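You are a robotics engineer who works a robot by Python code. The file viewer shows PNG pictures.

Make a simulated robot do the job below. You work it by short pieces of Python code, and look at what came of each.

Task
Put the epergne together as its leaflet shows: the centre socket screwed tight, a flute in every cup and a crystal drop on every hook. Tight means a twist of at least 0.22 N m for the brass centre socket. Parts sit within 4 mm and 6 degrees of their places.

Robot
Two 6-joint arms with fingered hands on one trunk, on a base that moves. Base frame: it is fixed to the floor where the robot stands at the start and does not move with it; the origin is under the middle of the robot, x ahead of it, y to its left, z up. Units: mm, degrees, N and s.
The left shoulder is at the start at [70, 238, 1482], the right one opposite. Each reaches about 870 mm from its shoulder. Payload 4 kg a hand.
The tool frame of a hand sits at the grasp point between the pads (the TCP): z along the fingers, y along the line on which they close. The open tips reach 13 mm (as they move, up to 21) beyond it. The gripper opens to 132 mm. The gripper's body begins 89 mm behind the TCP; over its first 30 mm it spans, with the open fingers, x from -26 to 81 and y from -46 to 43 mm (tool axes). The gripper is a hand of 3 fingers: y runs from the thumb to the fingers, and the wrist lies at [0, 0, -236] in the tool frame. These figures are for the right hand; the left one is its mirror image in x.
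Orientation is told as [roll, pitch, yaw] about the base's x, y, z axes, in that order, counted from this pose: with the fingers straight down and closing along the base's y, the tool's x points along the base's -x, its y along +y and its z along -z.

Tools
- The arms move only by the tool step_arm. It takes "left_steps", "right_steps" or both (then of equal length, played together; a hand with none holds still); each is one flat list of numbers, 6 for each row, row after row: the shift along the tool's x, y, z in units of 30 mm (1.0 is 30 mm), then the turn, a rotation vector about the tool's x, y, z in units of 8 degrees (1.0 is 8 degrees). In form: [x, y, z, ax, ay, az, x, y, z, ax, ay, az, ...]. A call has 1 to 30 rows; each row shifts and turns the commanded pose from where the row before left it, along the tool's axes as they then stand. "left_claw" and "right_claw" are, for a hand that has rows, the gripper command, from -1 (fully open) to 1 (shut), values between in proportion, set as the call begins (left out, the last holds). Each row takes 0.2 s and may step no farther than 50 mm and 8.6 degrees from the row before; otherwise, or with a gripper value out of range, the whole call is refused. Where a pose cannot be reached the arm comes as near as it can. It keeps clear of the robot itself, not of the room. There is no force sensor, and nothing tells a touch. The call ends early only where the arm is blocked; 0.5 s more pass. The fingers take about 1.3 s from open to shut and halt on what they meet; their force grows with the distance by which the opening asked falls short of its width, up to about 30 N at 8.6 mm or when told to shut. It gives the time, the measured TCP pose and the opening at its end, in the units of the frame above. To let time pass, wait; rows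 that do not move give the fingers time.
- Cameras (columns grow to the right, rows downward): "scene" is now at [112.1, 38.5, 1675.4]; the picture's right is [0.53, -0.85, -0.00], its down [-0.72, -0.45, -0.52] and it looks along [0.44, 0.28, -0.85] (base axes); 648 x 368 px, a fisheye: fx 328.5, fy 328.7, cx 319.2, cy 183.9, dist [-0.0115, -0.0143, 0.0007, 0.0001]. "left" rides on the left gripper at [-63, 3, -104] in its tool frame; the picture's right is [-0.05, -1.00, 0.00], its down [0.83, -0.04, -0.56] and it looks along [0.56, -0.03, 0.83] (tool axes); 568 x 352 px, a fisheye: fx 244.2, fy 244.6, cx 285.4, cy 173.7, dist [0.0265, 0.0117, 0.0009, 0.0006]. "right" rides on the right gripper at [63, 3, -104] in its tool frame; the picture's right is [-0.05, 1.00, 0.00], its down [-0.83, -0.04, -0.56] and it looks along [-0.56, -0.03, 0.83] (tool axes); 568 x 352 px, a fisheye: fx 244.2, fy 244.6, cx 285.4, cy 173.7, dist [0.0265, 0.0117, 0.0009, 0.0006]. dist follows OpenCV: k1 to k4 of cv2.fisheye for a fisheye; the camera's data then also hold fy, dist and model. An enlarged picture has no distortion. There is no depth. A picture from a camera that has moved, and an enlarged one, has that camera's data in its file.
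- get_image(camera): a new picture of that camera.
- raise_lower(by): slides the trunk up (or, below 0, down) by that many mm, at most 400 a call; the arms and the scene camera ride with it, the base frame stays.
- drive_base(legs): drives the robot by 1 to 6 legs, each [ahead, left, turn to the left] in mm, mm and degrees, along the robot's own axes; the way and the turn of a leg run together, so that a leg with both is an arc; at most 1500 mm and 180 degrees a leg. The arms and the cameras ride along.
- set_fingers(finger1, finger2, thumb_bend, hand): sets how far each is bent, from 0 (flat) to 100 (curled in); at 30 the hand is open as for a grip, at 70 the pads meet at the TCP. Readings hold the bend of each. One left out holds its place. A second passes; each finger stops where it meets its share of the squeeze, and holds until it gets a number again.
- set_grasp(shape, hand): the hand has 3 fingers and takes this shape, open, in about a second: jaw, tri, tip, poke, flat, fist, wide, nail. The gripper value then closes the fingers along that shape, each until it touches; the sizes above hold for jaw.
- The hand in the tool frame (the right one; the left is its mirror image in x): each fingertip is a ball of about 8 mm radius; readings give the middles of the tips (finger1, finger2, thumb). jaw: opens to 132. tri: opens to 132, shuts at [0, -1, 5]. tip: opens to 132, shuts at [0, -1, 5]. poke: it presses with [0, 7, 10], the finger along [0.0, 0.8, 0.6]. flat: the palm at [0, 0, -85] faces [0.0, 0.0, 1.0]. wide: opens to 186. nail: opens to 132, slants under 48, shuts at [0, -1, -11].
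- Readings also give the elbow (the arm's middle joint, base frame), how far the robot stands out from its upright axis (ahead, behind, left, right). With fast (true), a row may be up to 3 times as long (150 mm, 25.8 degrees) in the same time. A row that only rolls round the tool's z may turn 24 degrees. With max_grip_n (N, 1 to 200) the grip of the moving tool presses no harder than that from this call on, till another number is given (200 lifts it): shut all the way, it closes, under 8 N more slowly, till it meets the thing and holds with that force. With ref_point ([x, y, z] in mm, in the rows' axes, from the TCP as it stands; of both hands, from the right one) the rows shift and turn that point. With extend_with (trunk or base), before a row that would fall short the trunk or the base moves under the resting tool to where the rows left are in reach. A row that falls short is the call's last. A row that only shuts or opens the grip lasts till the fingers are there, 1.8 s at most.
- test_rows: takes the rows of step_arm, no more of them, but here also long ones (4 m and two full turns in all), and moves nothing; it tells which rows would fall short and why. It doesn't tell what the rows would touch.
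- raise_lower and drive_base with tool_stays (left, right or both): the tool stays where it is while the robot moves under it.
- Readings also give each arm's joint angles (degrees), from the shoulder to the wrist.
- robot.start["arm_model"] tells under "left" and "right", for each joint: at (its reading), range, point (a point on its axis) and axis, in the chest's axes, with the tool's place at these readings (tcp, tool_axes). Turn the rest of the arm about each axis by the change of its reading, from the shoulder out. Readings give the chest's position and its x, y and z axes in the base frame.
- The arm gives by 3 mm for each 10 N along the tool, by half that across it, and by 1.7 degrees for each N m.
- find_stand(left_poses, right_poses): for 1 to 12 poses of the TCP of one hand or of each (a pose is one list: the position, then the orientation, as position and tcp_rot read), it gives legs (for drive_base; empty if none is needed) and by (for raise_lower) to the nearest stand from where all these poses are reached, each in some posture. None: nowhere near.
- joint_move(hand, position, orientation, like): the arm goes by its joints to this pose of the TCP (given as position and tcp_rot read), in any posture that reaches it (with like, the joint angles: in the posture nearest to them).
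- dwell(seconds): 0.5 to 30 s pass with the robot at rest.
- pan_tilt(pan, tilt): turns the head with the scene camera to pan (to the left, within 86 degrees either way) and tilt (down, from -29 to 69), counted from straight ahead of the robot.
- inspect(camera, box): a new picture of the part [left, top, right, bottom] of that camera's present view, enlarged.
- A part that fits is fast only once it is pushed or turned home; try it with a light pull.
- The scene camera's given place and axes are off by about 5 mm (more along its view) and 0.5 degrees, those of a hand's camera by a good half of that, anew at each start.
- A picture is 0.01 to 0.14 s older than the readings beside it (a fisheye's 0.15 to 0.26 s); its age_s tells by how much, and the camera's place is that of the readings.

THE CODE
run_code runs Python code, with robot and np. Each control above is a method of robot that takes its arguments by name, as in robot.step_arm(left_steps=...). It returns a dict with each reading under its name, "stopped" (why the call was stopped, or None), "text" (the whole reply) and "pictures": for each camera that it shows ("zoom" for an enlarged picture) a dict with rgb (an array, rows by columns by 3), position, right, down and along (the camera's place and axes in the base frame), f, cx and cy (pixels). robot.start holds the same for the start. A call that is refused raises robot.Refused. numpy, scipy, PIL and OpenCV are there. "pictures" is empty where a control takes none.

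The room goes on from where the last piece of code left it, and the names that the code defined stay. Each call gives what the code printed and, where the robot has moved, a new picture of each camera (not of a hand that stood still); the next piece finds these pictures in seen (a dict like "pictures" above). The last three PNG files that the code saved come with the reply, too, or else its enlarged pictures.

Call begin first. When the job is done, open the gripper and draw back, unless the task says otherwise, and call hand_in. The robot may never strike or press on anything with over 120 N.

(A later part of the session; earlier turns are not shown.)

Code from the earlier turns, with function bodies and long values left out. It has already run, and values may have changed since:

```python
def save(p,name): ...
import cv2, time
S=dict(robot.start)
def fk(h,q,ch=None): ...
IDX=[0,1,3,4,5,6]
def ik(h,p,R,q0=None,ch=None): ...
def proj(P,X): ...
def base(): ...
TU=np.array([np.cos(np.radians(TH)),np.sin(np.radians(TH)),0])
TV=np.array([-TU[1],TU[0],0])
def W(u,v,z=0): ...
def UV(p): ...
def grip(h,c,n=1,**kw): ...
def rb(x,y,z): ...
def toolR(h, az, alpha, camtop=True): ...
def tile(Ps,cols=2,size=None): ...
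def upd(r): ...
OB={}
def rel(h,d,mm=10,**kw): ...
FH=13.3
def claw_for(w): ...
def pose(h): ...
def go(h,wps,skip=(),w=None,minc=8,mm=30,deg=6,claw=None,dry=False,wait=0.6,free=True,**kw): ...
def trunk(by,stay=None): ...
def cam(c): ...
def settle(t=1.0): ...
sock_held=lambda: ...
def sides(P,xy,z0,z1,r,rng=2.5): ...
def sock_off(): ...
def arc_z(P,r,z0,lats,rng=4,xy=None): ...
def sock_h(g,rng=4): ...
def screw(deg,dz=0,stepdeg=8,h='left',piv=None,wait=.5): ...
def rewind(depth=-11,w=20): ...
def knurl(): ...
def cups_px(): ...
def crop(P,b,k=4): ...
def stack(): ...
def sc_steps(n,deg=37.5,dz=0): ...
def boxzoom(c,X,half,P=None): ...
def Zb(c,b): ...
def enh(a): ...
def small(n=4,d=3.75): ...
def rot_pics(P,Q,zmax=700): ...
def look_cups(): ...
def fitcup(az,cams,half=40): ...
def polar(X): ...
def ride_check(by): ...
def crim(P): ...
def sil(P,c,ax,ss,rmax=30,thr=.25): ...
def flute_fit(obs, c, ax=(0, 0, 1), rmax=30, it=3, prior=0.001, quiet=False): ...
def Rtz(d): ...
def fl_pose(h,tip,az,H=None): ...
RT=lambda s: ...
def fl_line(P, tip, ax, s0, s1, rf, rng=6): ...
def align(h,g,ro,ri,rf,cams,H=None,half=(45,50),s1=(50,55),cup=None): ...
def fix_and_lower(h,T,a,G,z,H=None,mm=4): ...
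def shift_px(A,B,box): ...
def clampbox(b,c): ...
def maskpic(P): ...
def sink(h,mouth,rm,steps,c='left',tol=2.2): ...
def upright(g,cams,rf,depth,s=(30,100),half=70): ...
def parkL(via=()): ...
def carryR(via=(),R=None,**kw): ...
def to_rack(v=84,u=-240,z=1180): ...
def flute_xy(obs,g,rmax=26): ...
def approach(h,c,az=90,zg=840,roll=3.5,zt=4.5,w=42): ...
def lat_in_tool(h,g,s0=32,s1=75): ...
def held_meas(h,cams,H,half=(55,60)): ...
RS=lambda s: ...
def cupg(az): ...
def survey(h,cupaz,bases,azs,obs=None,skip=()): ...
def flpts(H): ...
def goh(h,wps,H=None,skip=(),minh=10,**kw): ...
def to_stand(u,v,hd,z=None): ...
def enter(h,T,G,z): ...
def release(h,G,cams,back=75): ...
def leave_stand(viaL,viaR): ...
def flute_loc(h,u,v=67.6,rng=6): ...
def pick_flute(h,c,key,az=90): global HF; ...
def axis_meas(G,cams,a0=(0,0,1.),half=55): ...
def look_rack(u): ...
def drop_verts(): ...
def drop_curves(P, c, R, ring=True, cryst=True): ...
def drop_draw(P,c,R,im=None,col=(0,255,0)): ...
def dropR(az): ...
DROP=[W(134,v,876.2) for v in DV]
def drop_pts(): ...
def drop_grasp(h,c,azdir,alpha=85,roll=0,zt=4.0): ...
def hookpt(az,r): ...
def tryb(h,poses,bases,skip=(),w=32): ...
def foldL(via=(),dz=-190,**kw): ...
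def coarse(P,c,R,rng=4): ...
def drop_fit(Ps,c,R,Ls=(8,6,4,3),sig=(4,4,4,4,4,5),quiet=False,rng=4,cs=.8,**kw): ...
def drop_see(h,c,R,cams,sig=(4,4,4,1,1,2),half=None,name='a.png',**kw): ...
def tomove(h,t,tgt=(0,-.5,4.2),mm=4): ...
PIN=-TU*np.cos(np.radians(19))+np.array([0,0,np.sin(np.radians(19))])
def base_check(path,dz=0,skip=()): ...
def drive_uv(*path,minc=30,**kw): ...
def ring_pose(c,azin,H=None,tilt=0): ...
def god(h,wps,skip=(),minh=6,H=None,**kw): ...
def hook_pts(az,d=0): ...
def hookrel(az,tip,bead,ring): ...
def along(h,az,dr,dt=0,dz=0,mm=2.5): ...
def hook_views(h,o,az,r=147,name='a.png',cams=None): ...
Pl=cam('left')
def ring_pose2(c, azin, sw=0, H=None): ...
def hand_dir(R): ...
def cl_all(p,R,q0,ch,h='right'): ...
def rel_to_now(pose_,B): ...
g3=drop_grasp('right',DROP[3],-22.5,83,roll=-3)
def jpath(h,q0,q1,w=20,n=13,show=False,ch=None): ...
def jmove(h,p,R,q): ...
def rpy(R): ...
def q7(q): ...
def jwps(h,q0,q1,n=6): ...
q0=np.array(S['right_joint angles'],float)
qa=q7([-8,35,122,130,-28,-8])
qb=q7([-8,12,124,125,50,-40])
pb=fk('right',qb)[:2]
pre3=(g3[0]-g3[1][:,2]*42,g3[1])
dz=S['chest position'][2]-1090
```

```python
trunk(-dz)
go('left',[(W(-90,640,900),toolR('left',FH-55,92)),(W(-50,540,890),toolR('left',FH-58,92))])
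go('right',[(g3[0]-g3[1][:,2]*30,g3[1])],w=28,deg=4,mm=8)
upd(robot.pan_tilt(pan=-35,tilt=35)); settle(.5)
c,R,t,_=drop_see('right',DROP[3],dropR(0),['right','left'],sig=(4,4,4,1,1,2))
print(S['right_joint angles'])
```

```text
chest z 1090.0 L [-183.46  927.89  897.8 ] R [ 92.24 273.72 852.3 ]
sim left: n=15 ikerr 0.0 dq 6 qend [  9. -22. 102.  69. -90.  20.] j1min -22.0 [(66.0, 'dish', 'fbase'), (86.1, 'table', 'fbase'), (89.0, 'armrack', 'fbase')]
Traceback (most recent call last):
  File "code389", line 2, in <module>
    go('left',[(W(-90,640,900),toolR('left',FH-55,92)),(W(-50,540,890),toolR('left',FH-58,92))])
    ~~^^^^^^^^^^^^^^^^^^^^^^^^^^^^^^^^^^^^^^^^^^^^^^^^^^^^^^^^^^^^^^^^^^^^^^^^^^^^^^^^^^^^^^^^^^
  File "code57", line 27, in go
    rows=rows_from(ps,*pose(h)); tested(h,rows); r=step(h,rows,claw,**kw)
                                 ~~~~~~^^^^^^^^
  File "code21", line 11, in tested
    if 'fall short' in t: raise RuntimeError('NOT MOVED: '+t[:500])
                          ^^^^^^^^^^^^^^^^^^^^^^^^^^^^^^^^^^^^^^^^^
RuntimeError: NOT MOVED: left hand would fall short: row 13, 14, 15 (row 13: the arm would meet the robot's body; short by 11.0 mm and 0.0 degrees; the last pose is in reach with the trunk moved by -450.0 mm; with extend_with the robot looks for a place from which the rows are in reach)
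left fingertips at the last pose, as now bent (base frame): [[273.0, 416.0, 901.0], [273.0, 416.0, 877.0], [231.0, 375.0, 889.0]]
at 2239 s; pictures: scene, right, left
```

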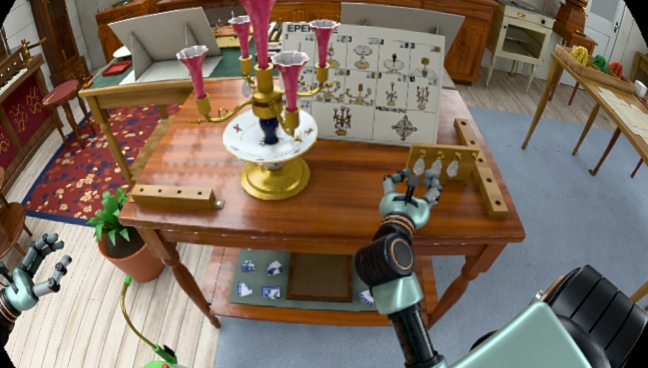

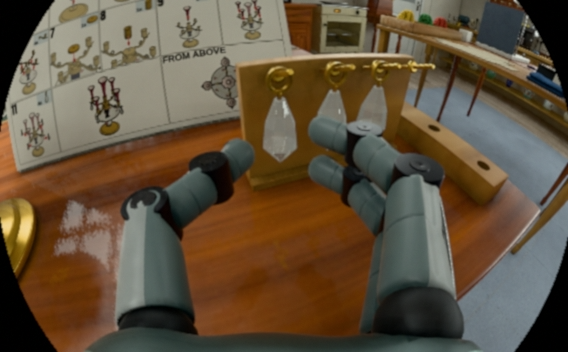

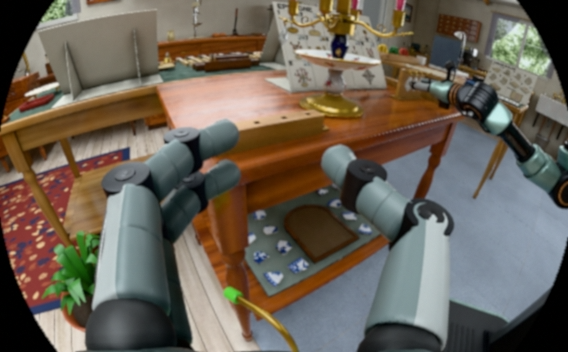

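```python
go('left',[(W(-70,620,880),toolR('left',FH-60,92))])
go('right',[(g3[0]-g3[1][:,2]*30,g3[1])],w=28,deg=4,mm=8)
upd(robot.pan_tilt(pan=-35,tilt=35)); settle(.5)
c,R,t,_=drop_see('right',DROP[3],dropR(0),['right','left','scene'],sig=(4,4,4,1,1,2))
print(S['right_joint angles'])
```

```text
sim left: n=11 ikerr 0.0 dq 7 qend [ 13.  -5.  98.  86. -88.  21.] j1min -5.0 [(76.2, 'armrack', 'fbase'), (82.9, 'table', 'fbase'), (94.3, 'dish', 'ftip')]
left at [-67.26 620.93 879.1 ] err [ 2.5  1.5 -0.9] 0.4 w 41.6
sim right: n=2 ikerr 0.0 dq 2 qend [-13.  -2. 127. 114.  57. -37.] j1min -4.0 [(17.1, 'drop3', 'ttip'), (27.0, 'drop2', 'ftip'), (27.1, 'droprack', 'ftip')]
right at [101.74 270.86 840.6 ] err [-1.1  0.8 -1.1] 0.1 w 27.6
ring [133.9 258.1 876.8] az 0.1 tilt u,v [0.1 0. ] inl 442 / 517 cam shifts [0.5 0.2 0.6]
grip point in tool [ 1.2 -0.8 32.6]
[-13.8, -1.3, 0.0, 127.3, 114.6, 56.9, -36.8]
at 2246 s; pictures: scene, right, left, a.png
```

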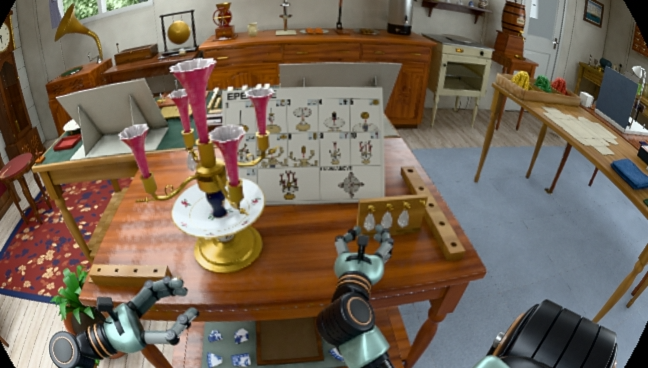

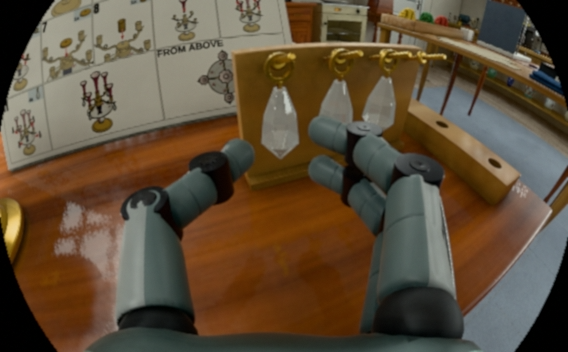

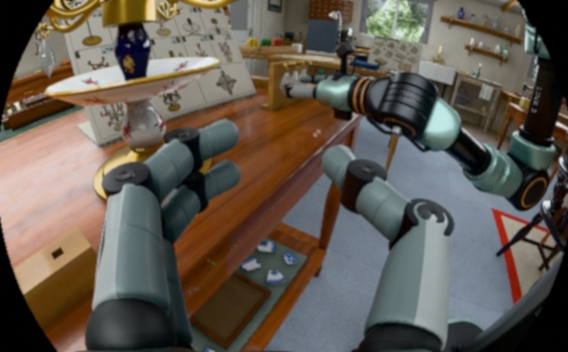

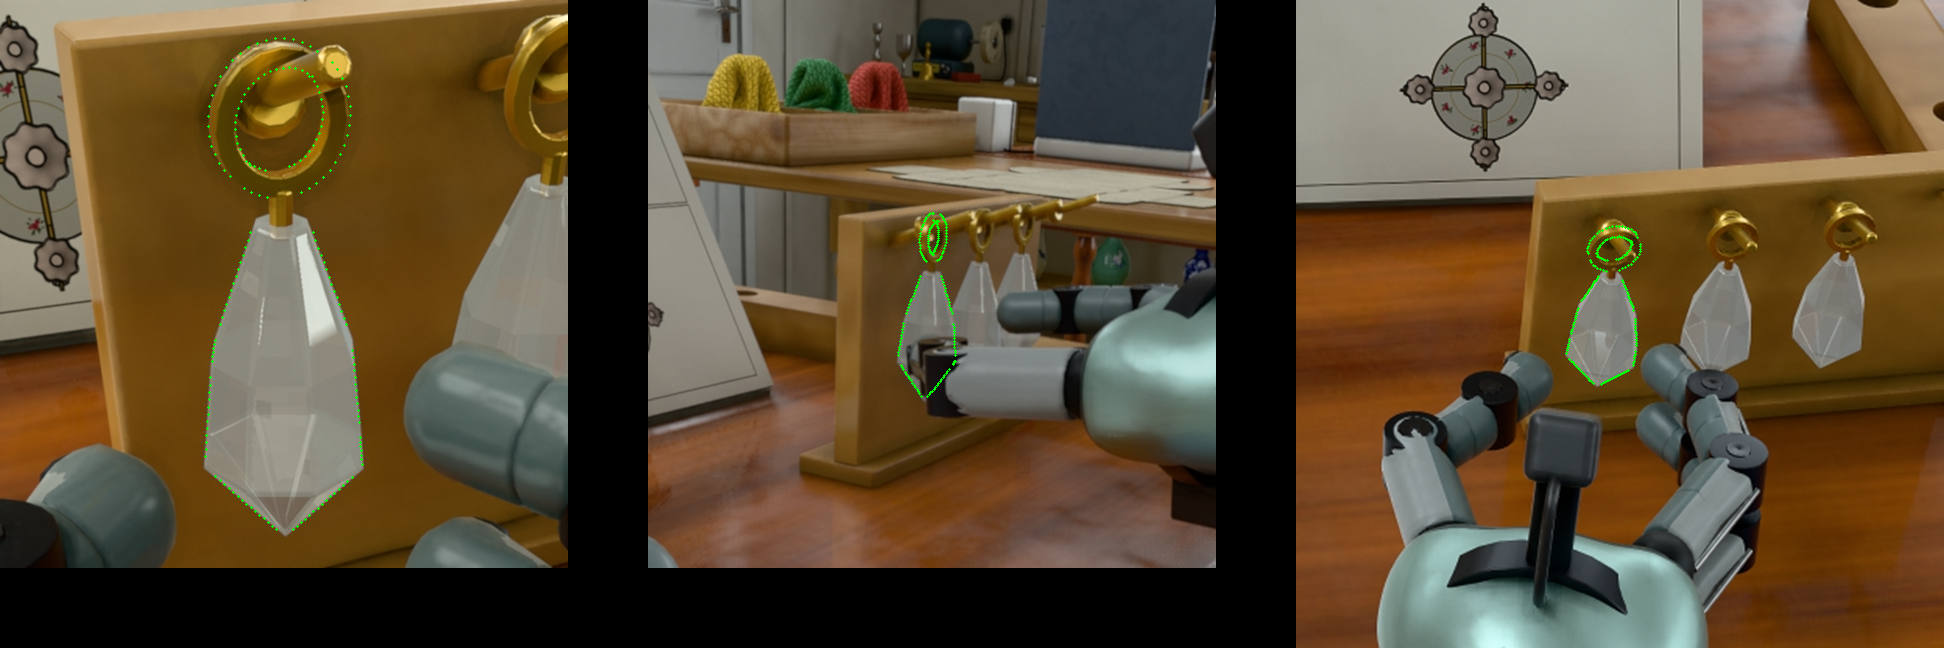

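```python
tomove('right',t,(.3,-.4,18))
c,R,t,_=drop_see('right',c,R,['right','left','scene'],sig=(3,3,3,1,1,2))
Pn=cam('left')
def floor_view(P,u0=-1500,u1=-600,v0=-1200,v1=0,s=2.0):
    uu,vv=np.meshgrid(np.arange(u1,u0,-s),np.arange(v0,v1,s)); X=W(0,0,0)[None]+uu.reshape(-1,1)*TU+vv.reshape(-1,1)*TV; X[:,2]=0
    px=proj(P,X).reshape(*uu.shape,2).astype(np.float32); return cv2.remap(P['rgb'],px[...,0],px[...,1],cv2.INTER_CUBIC)
save(tile([floor_view(Pl),floor_view(Pn)],2),'b.png')
```

```text
ring [133.4 258.7 877.1] az 0.1 tilt u,v [0.3 0.1] inl 408 / 494 cam shifts [1.1 0.2 0.9]
grip point in tool [ 0.3 -0.3 18.2]
at 2248 s; pictures: scene, right, a.png, b.png
```

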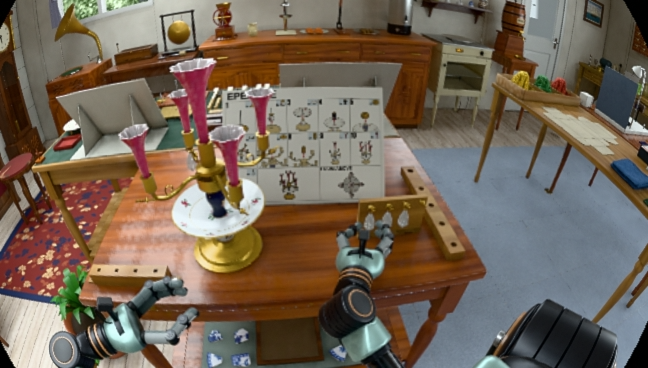

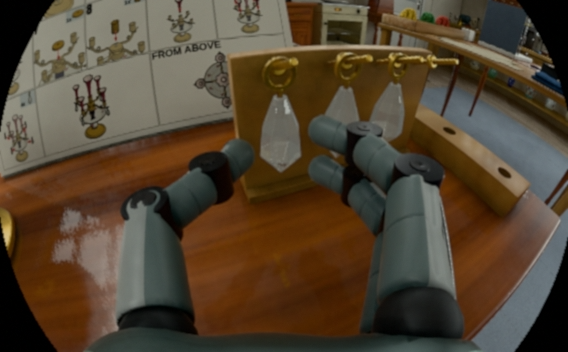

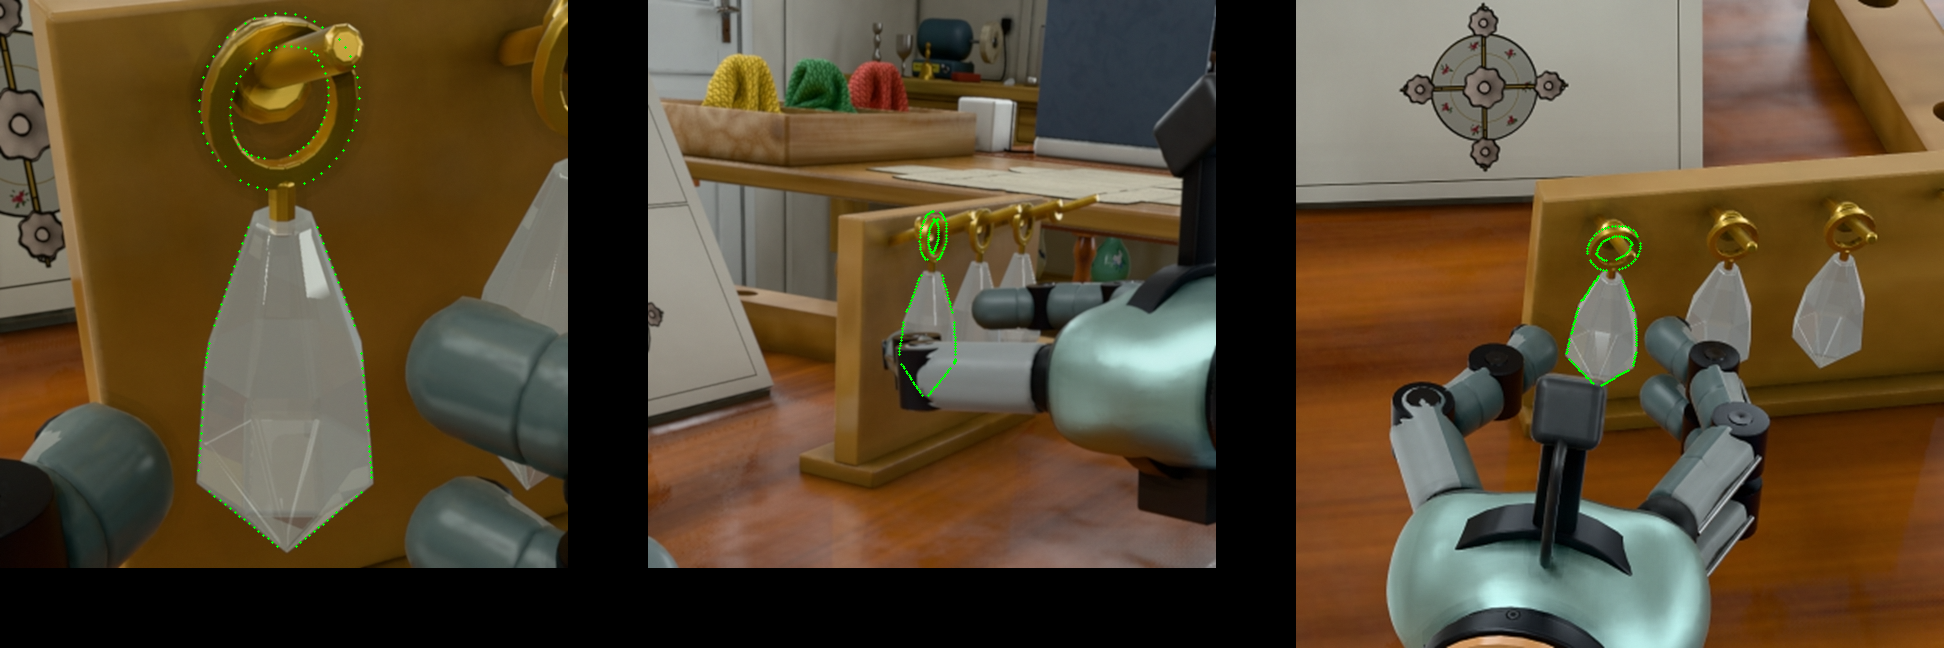

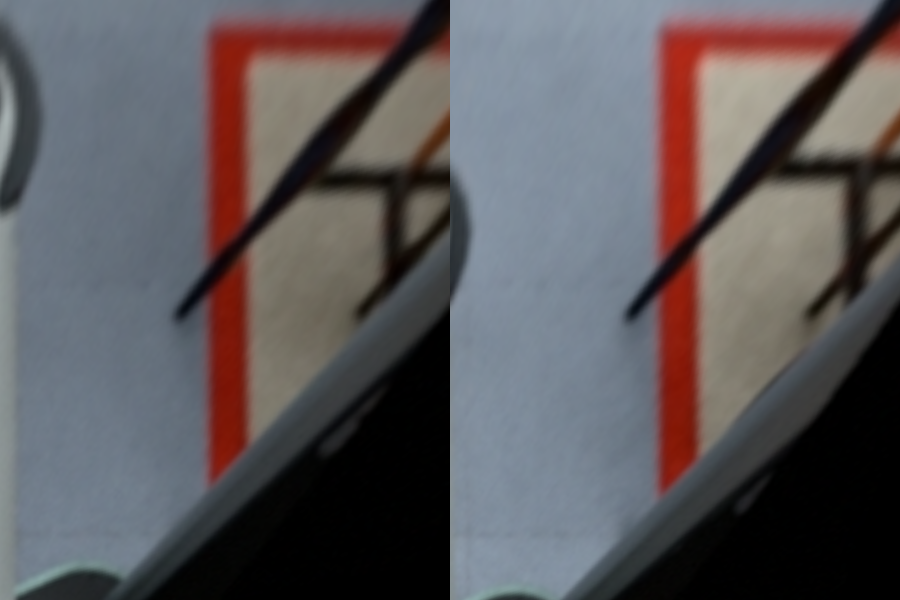

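```python
tomove('right',t,(.3,-.2,4.6),mm=3)
c,R,t,_=drop_see('right',c,R,['right','left','scene'],sig=(2,2,2,1,1,2))
```

```text
ring [133.3 259.  877.1] az 0.9 tilt u,v [0.4 0.1] inl 386 / 477 cam shifts [1.4 0.3 1.2]
grip point in tool [-0.2 -0.7  5.2]
at 2250 s; pictures: scene, right, a.png
```

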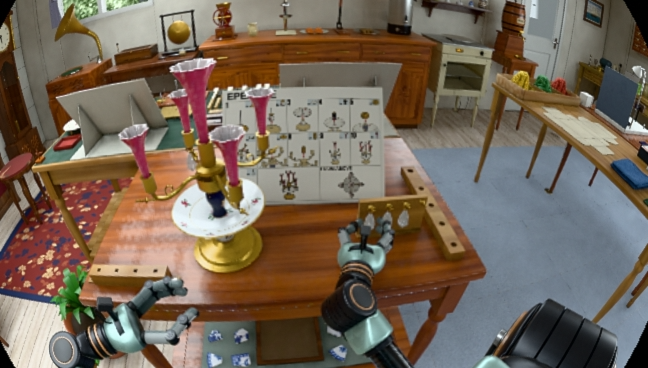

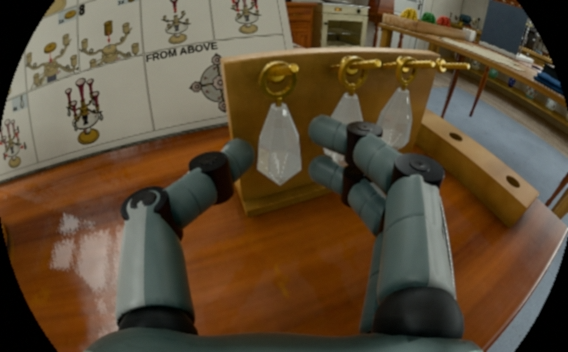

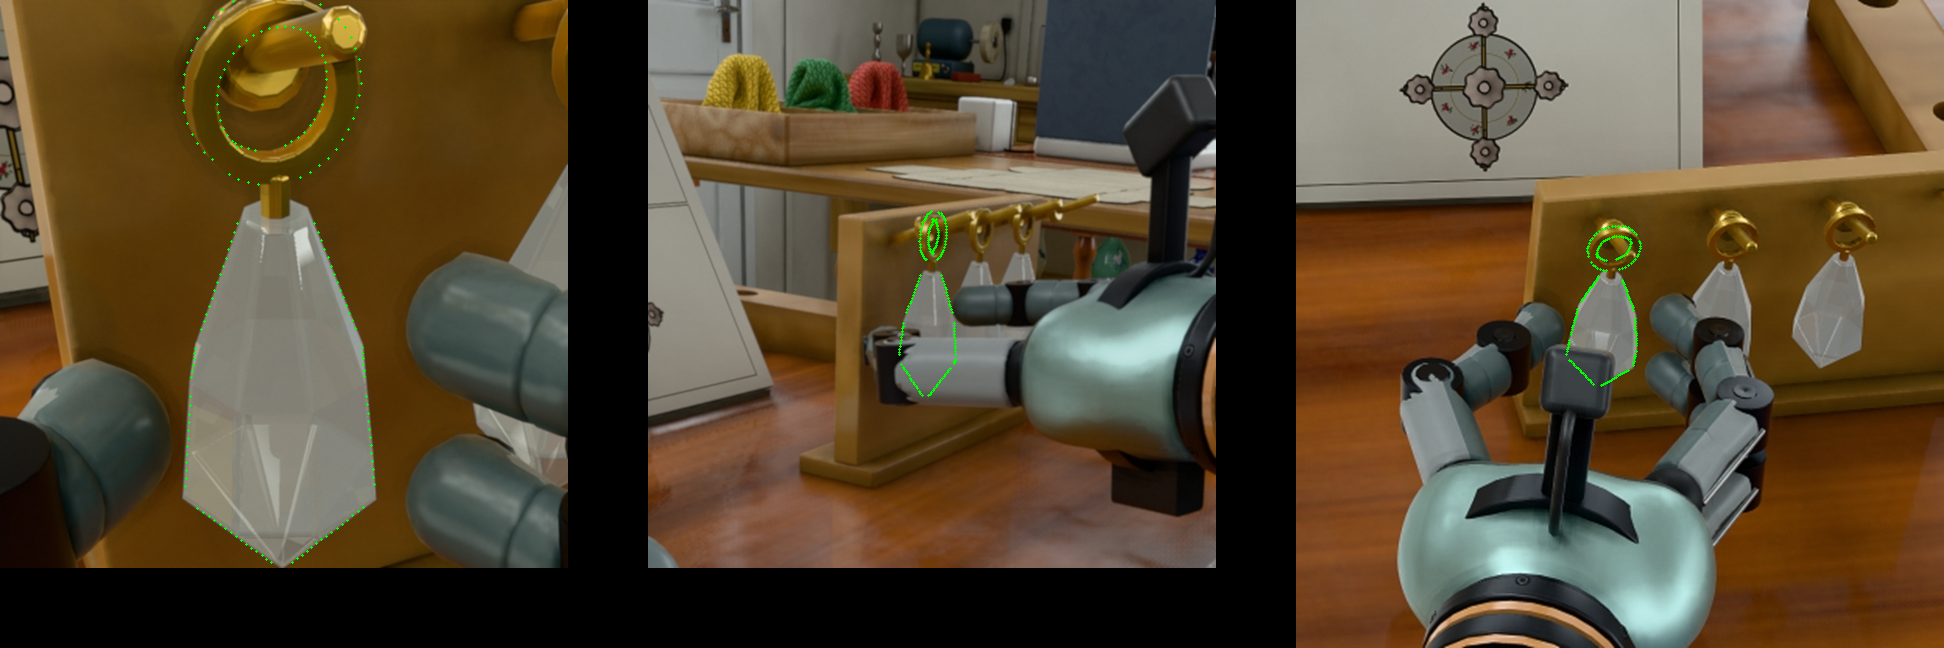

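```python
tomove('right',t,(.1,-.3,4.8),mm=3)
grip('right',claw_for(12),n=8,max_grip_n=6)
rel('right',[0,0,3.5]+PIN*1.5,mm=2); settle(.6)
c,R,t,HD=drop_see('right',c+[0,0,3.5]+PIN*1.5,R,['right','left','scene'],sig=(4,4,4,5,5,5),half=None); print(HD)
```

```text
right width 16.6 bend [65.0, 65.0, 65.0] tips [[12.0, 16.3, 5.0], [-11.9, 15.1, 5.4], [0.1, -17.0, 3.9]]
ring [132.7 259.3 880.4] az 2.0 tilt u,v [2.5 1.8] inl 383 / 468 cam shifts [1.1 0.1 1. ]
grip point in tool [0.2 0.5 4.3]
[array([38.75,  0.64,  0.66]), array([[ 0.09, -0.04,  1.  ],
       [-0.41, -0.91,  0.  ],
       [ 0.91, -0.41, -0.09]])]
at 2255 s; pictures: scene, right, a.png
```

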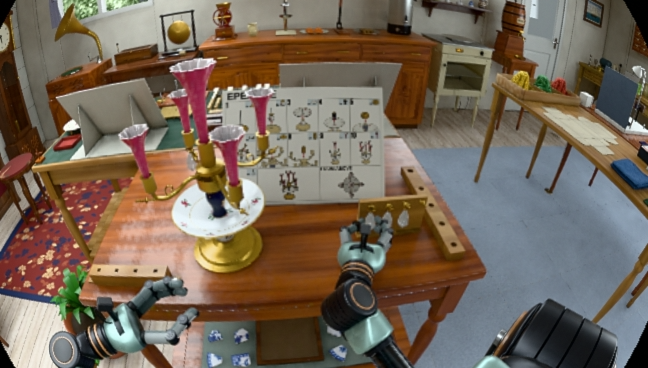

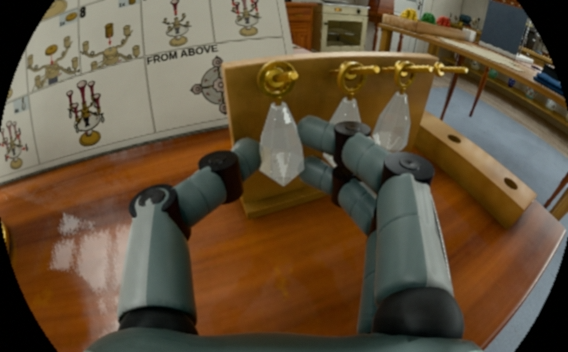

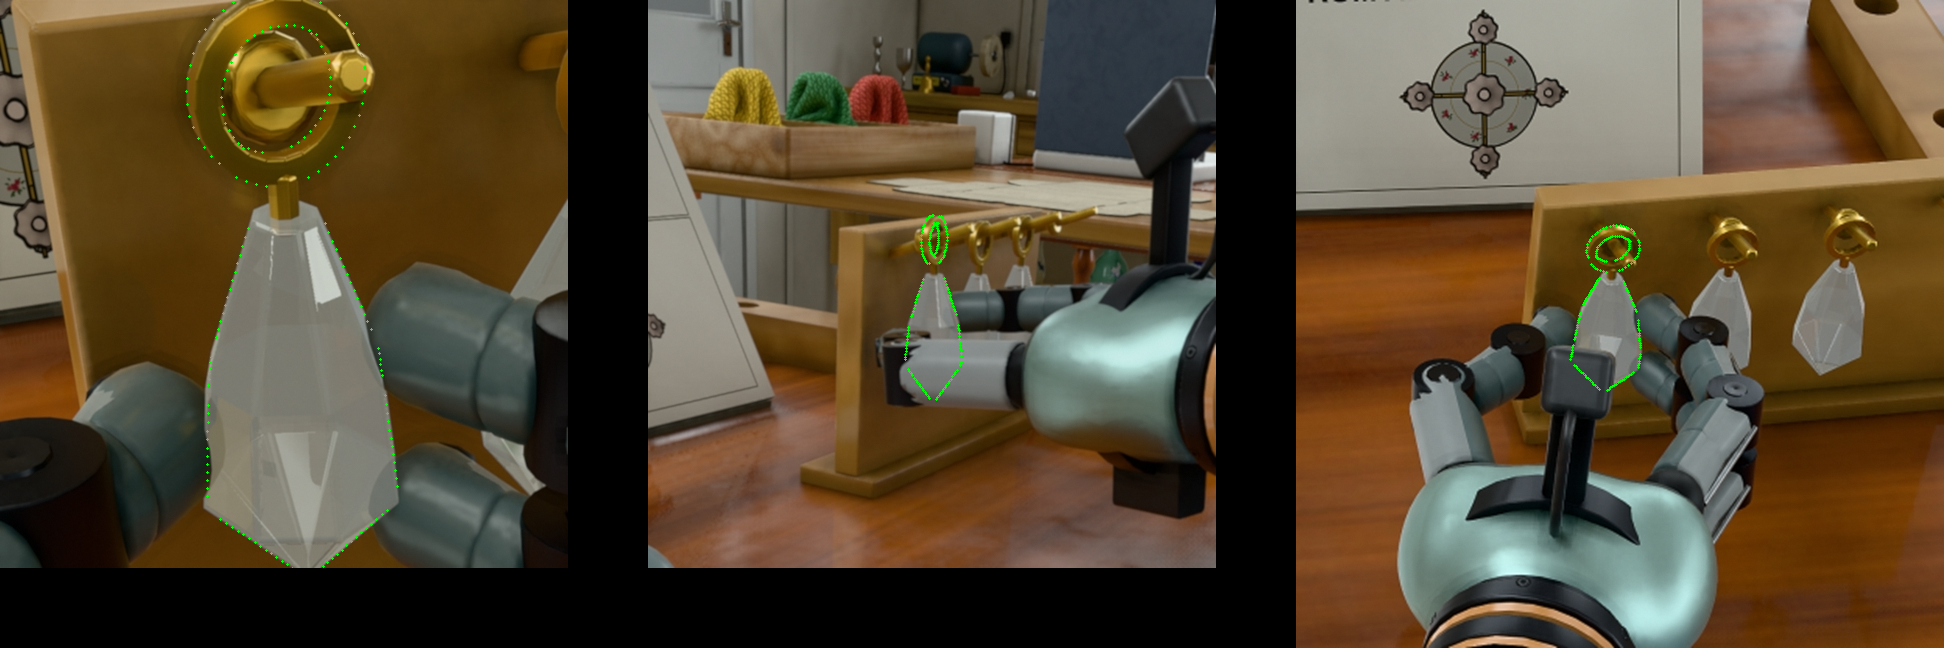

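```python
rel('right',PIN*32,mm=3); settle(.6)
del OB['drop3']
p,R_=pose('right'); c,R,t,HD=drop_see('right',p+R_@HD[0],R_@HD[1],['right','left','scene'],sig=(3,3,3,3,3,3)); print(HD,S['right_joint angles'])
```

```text
ring [103.6 257.3 890.1] az 3.2 tilt u,v [3.  1.4] inl 423 / 490 cam shifts [1.3 0.5 1. ]
grip point in tool [0.1 0.8 4.4]
[array([38.69,  1.1 ,  1.26]), array([[ 0.08, -0.03,  1.  ],
       [-0.43, -0.9 ,  0.01],
       [ 0.9 , -0.43, -0.08]])] [-14.8, 1.5, 0.0, 130.4, 117.5, 59.4, -38.1]
at 2258 s; pictures: scene, right, a.png
```

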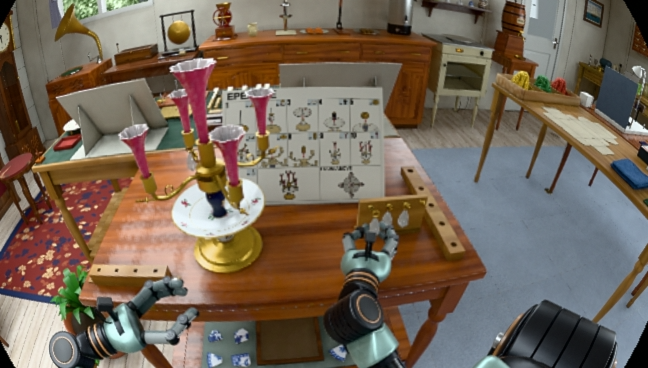

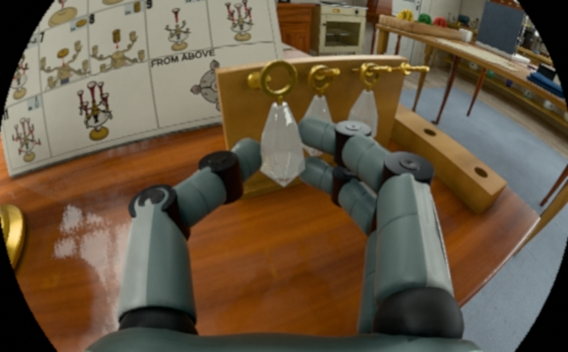

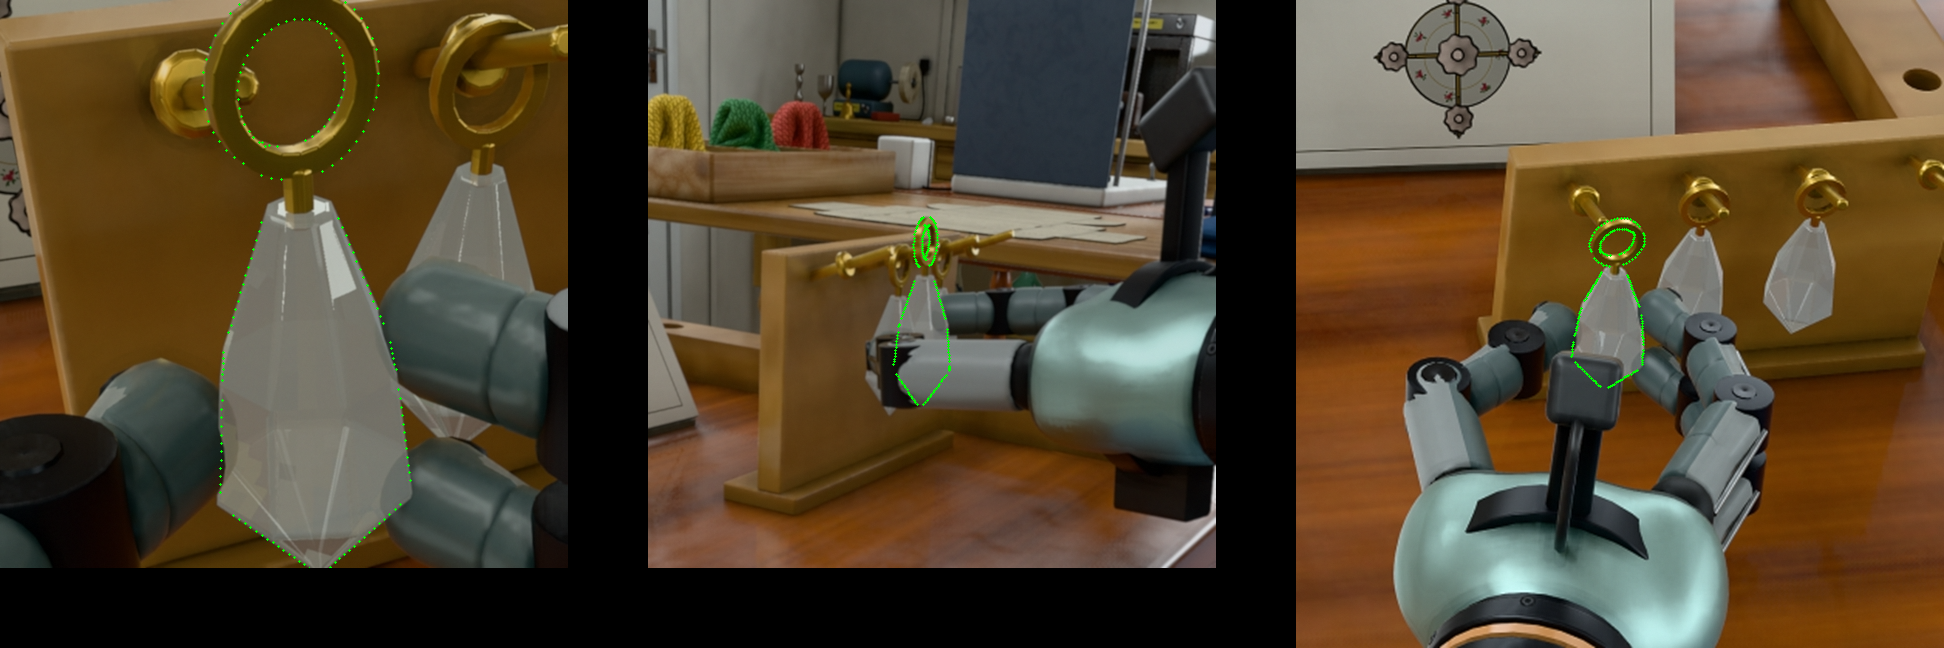

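```python
rel('right',-TU*12+[0,0,12],mm=4); settle(.5)
go('left',[(rb(520,270,900),toolR('left',base()[2]-60,90))])
assert ride_check(140)>8
trunk(140)
pA=ring_pose(hookpt(300.3,170),120.3); pB=ring_pose(hookpt(300.3,139.5)-[0,0,3],120.3); print(UV(pA[0]),UV(pB[0]),hand_dir(pA[1]))
for B in [(-400,250,20,1230),(-400,200,20,1230),(-420,200,30,1230),(-360,200,10,1230),(-400,130,25,1230),(-400,280,10,1230)]:
    tryb('right',[pA,pB],[B],w=18)
```

```text
sim left: n=10 ikerr 0.0 dq 9 qend [ -6.  57. 102. 146. -50.   1.] j1min -5.0 [(89.2, 'armrack', 'fbase'), (90.9, 'table', 'fbase'), (113.4, 'dish', 'ftip')]
left at [-182.73  888.36  899.1 ] err [ 0.2 -4.3 -0.9] 0.1 w 41.6
left (176.3, 'sprayer', 'bracket')
right (20.4, 'droprack', 'ttip')
chest z 1229.5 L [-182.36  889.92 1039.  ] R [  84.11  261.46 1003.8 ]
[235.71 424.23 955.75] [220.32 450.57 942.69] (np.float64(95.0), np.float64(85.3))
(-400, 250, 20, 1230)
    0.0 [ 36.   5.  57.  88. -78.   4.] [(23.8, 'mnt3', 'ftip'), (44.8, 'droprack', 'forearm'), (48.4, 'drop1', 'forearm')]
    0.0 [ 34.   1.  57.  86. -76.   2.] [(25.9, 'mnt3', 'ftip'), (33.8, 'droprack', 'forearm'), (34.8, 'drop1', 'forearm')]
(-400, 200, 20, 1230)
    0.0 [ 40.  -0.  50.  85. -75.   1.] [(23.8, 'mnt3', 'ftip'), (49.4, 'leaflet', 'wrist'), (49.9, 'droprack', 'forearm')]
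    0.0 [ 39.  -4.  49.  83. -73.  -1.] [(25.9, 'mnt3', 'ftip'), (38.3, 'dish', 'ttip'), (39.5, 'droprack', 'forearm')]
(-420, 200, 30, 1230)
    0.0 [ 34.  12.  59.  94. -72.   5.] [(23.8, 'mnt3', 'ftip'), (43.0, 'droprack', 'forearm'), (49.4, 'leaflet', 'wrist')]
    0.0 [ 33.   9.  59.  92. -70.   4.] [(25.9, 'mnt3', 'ftip'), (33.5, 'droprack', 'forearm'), (34.4, 'drop1', 'forearm')]
(-360, 200, 10, 1230)
    0.0 [ 41. -13.  47.  76. -76.  -1.] [(23.8, 'mnt3', 'ftip'), (49.4, 'leaflet', 'wrist'), (52.1, 'droprack', 'forearm')]
    0.0 [ 40. -15.  45.  74. -74.  -3.] [(25.9, 'mnt3', 'ftip'), (38.3, 'dish', 'ttip'), (41.4, 'droprack', 'forearm')]
(-400, 130, 25, 1230)
    0.0 [ 42.  -2.  46.  84. -69.  -0.] [(23.8, 'mnt3', 'ftip'), (49.4, 'leaflet', 'wrist'), (52.5, 'droprack', 'forearm')]
    0.0 [ 42.  -5.  44.  83. -66.  -3.] [(25.9, 'mnt3', 'ftip'), (38.3, 'dish', 'ttip'), (42.5, 'droprack', 'forearm')]
(-400, 280, 10, 1230)
    0.0 [ 46.  -4.  40.  83. -82.  -4.] [(23.8, 'mnt3', 'ftip'), (49.4, 'leaflet', 'wrist'), (54.8, 'fl300', 'ttip')]
    0.0 [ 44.  -6.  41.  81. -80.  -5.] [(25.9, 'mnt3', 'ftip'), (38.3, 'dish', 'ttip'), (42.1, 'droprack', 'forearm')]
at 2267 s; pictures: scene, right, left
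```

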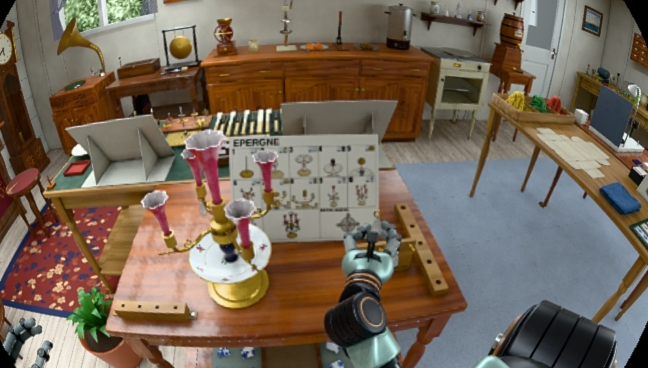

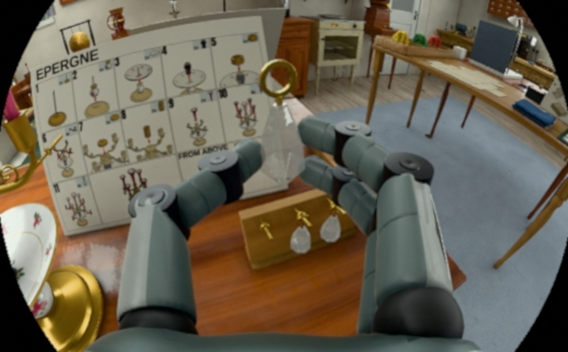

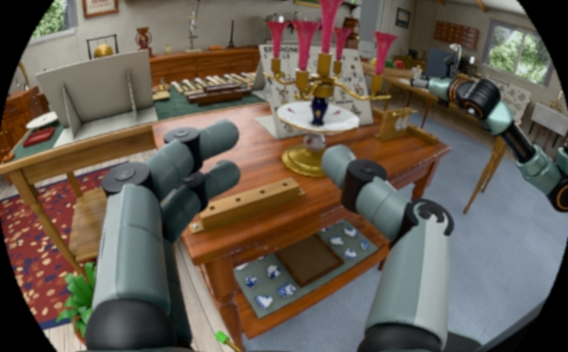

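```python
drive_uv((-470,290,16))
q0=np.array(S['right_joint angles'],float); qb=q7([-8,12,124,125,50,-40]); qa=q7([-8,30,114,122,-30,0])
print(jpath('right',q0,qb,show=True,n=3)); print(jpath('right',qb,qa,show=True,n=5))
pc=rel_to_now(ring_pose(W(215,330,1045),112),(-400,230,22,1230)); print(UV(pc[0]),hand_dir(pc[1]),ik('right',*pc,qa))
```

```text
{'left': (87.5, 'mnt1', 'ftip'), 'right': (103.4, 'droprack', 'ftip')}
base [-467.26  290.69] 16.0 t 2269.4
0.0 [  86.   17. 1007.] (np.float64(-34.2), np.float64(82.8)) (123.8, 'droprack', 'tbase')
0.5 [ 128.   30. 1017.] (np.float64(-27.7), np.float64(87.2)) (120.2, 'droprack', 'tbase')
1.0 [ 168.   38. 1028.] (np.float64(-21.9), np.float64(90.9)) (123.9, 'droprack', 'palm')
(120.2, 'droprack', 'tbase')
0.0 [ 168.   38. 1028.] (np.float64(-21.9), np.float64(90.9)) (123.9, 'droprack', 'palm')
0.25 [ 189.   96. 1061.] (np.float64(-4.0), np.float64(101.2)) (121.8, 'droprack', 'bracket')
0.5 [ 184.  160. 1076.] (np.float64(16.4), np.float64(106.8)) (120.4, 'droprack', 'bracket')
0.75 [ 156.  217. 1069.] (np.float64(37.9), np.float64(106.8)) (117.9, 'droprack', 'bracket')
1.0 [ 107.  257. 1045.] (np.float64(58.8), np.float64(101.8)) (113.5, 'droprack', 'bracket')
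(113.5, 'droprack', 'bracket')
[ 153.29  321.61 1006.94] (np.float64(80.7), np.float64(85.3)) (array([ 18.4 ,  19.43,   0.  ,  90.01,  96.13, -67.72,  21.71]), np.float64(5.517053521647225e-13))
at 2269 s; pictures: scene, right, left
```

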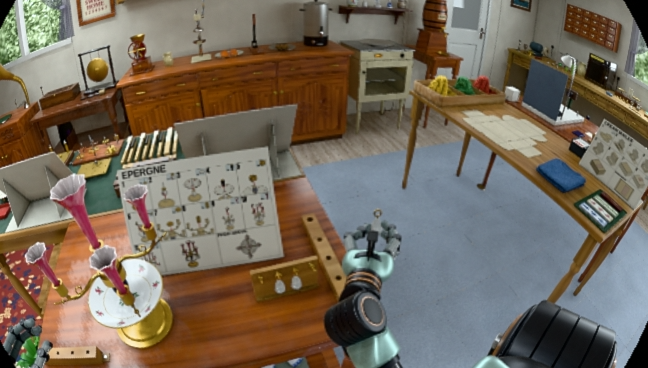

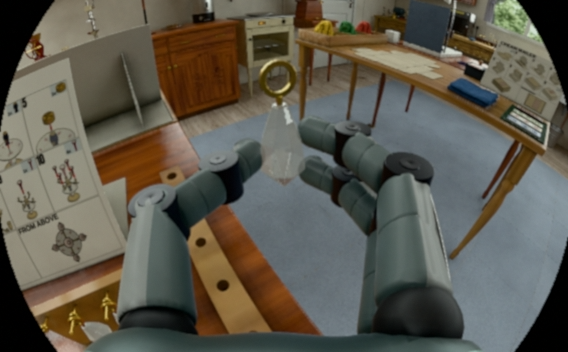

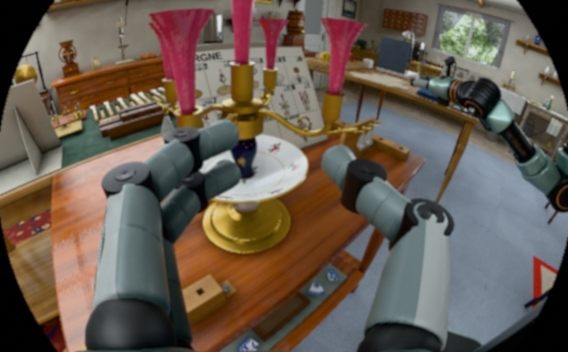

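```python
go('right',jwps('right',q0,qb,3),w=18,mm=20,deg=4)
jmove('right',*fk('right',qa)[:2],qa)
god('right',[pc])
p,R_=pose('right'); c,R,t,HD=drop_see('right',p+R_@HD[0],R_@HD[1],['right','scene'],sig=(3,3,3,3,3,3)); print(HD,S['right_joint angles'])
base_check([(-400,230,22)])
```

```text
sim right: n=6 ikerr 0.0 dq 2 qend [ -8.  12. 124. 125.  50. -40.] j1min -1.0 [(120.2, 'droprack', 'tbase'), (137.2, 'drop1', 'tbase'), (159.8, 'drop2', 'tbase')]
right at [ 167.92   37.89 1028.2 ] err [ 0.3  0.  -0.1] 0.2 w 17.3
Traceback (most recent call last):
  File "code397", line 2, in <module>
    jmove('right',*fk('right',qa)[:2],qa)
    ~~~~~^^^^^^^^^^^^^^^^^^^^^^^^^^^^^^^^
  File "code384", line 2, in jmove
    r=upd(robot.joint_move(hand=h,position=[float(x) for x in p],orientation=rpy(R),like=[float(x) for x in q])); settle(.6); resync(h); print(h,UV(pose(h)[0]),hand_dir(pose(h)[1]),S[h+'_joint angles'])
          ~~~~~~~~~~~~~~~~^^^^^^^^^^^^^^^^^^^^^^^^^^^^^^^^^^^^^^^^^^^^^^^^^^^^^^^^^^^^^^^^^^^^^^^^^^^^^^^^^^^^^
Refused: it found no way there; nothing moved
at 2272 s; pictures: scene, right, left
```

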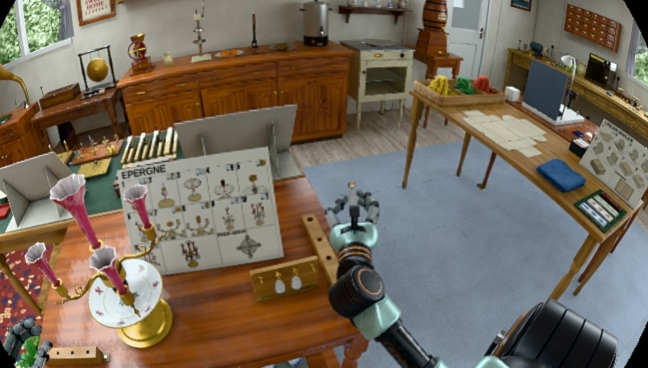

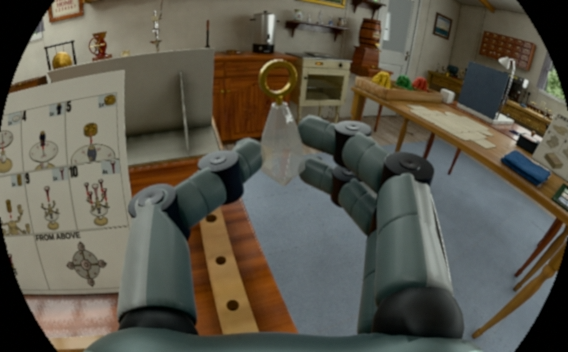

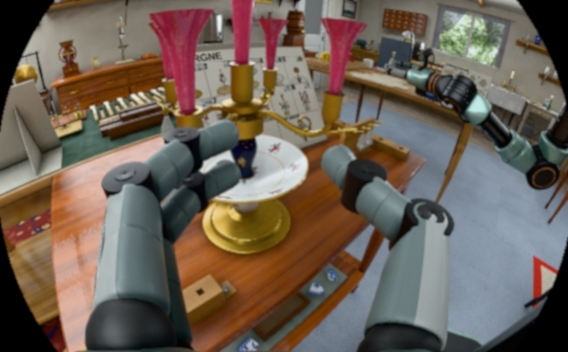

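```python
q0=np.array(S['right_joint angles'],float)
qm1=q7([-4,20,116,122,22,-26]); qm2=q7([-4,26,114,122,-22,-12])
print(jpath('right',q0,qm1,show=True,n=3)); print(jpath('right',qm1,qm2,show=True,n=3))
go('right',jwps('right',q0,qm1,5),w=18,mm=20,deg=4); print(S['right_joint angles'])
try: jmove('right',*fk('right',qm2)[:2],qm2)
except robot.Refused as e: print('refused',e)
```

```text
0.0 [ 165.   35. 1030.] (np.float64(-21.7), np.float64(91.1)) (126.6, 'droprack', 'palm')
0.5 [ 196.   71. 1056.] (np.float64(-10.1), np.float64(99.4)) (122.5, 'droprack', 'flange')
1.0 [ 215.  110. 1073.] (np.float64(2.8), np.float64(104.9)) (119.2, 'droprack', 'flange')
(119.2, 'droprack', 'flange')
0.0 [ 215.  110. 1073.] (np.float64(2.8), np.float64(104.9)) (119.2, 'droprack', 'flange')
0.5 [ 193.  186. 1087.] (np.float64(26.1), np.float64(109.0)) (121.7, 'droprack', 'wrist')
1.0 [ 142.  248. 1083.] (np.float64(49.9), np.float64(108.0)) (121.5, 'droprack', 'wrist')
(119.2, 'droprack', 'flange')
sim right: n=10 ikerr 0.0 dq 3 qend [ -4.  20. 116. 122.  22. -26.] j1min 13.0 [(119.2, 'droprack', 'flange'), (135.7, 'drop1', 'flange'), (150.7, 'fluterack', 'wrist')]
right at [ 216.23  108.36 1073.5 ] err [ 1.2 -1.2  0.9] 0.2 w 17.3
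[-4.6, 21.3, 0.0, 116.8, 122.8, 22.7, -25.5]
right [ 141.67  249.4  1084.  ] (np.float64(50.3), np.float64(108.1)) [-4.4, 26.8, 0.0, 114.4, 123.7, -21.8, -12.9]
at 2278 s; pictures: scene, right, left
```

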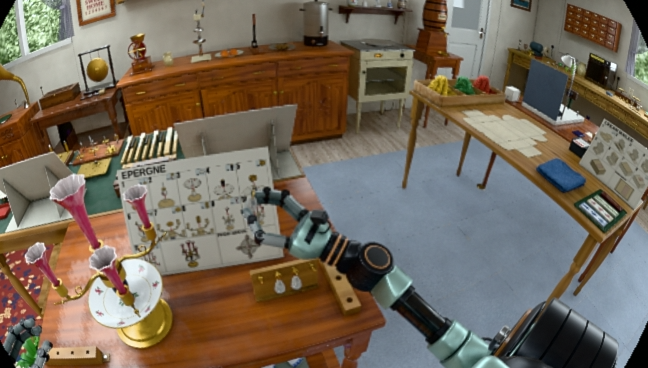

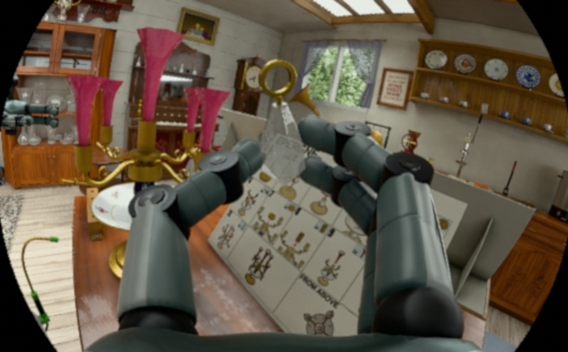

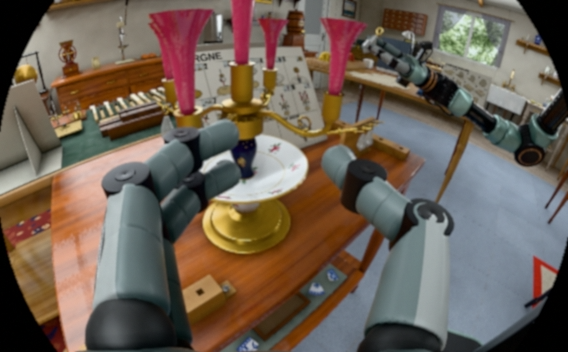

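```python
q0=np.array(S['right_joint angles'],float); qc,e=ik('right',*pc,q0)
god('right',jwps('right',q0,qc,6)[:-1]+[pc])
go('left',[(rb(430,330,1040),toolR('left',base()[2]-60,90))])
print(S['left_joint angles'])
drive_uv((-400,230,22))
upd(robot.pan_tilt(pan=-5,tilt=35)); settle(.5)
p,R_=pose('right'); c,R,t,HD=drop_see('right',p+R_@HD[0],R_@HD[1],['right','scene'],sig=(3,3,3,3,3,3)); print(HD,S['right_joint angles'])
```

```text
held clearance [(114.5, 'droprack'), (119.8, 'mnt3'), (138.2, 'fl300')]
sim right: n=13 ikerr 0.0 dq 4 qend [ 18.  19.  90.  96. -68.  22.] j1min 19.0 [(84.6, 'droprack', 'wrist'), (90.2, 'drop2', 'bracket'), (93.4, 'drop1', 'bracket')]
right at [ 155.77  318.61 1005.6 ] err [ 3.1 -2.3 -1.3] 0.5 w 16.1
sim left: n=4 ikerr 50.8 dq 18 qend [-15.  68.  93. 164. -67. -15.] j1min 57.0 [(110.5, 'mnt1', 'ftip'), (123.0, 'fl120', 'ftip'), (175.0, 'dish', 'ftip')]
Traceback (most recent call last):
  File "code399", line 3, in <module>
    go('left',[(rb(430,330,1040),toolR('left',base()[2]-60,90))])
    ~~^^^^^^^^^^^^^^^^^^^^^^^^^^^^^^^^^^^^^^^^^^^^^^^^^^^^^^^^^^^
  File "code57", line 26, in go
    if e>3 or c<minc or dq>35: raise RuntimeError('path refused by my check')
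                               ^^^^^^^^^^^^^^^^^^^^^^^^^^^^^^^^^^^^^^^^^^^^^^
RuntimeError: path refused by my check
at 2281 s; pictures: scene, right
```

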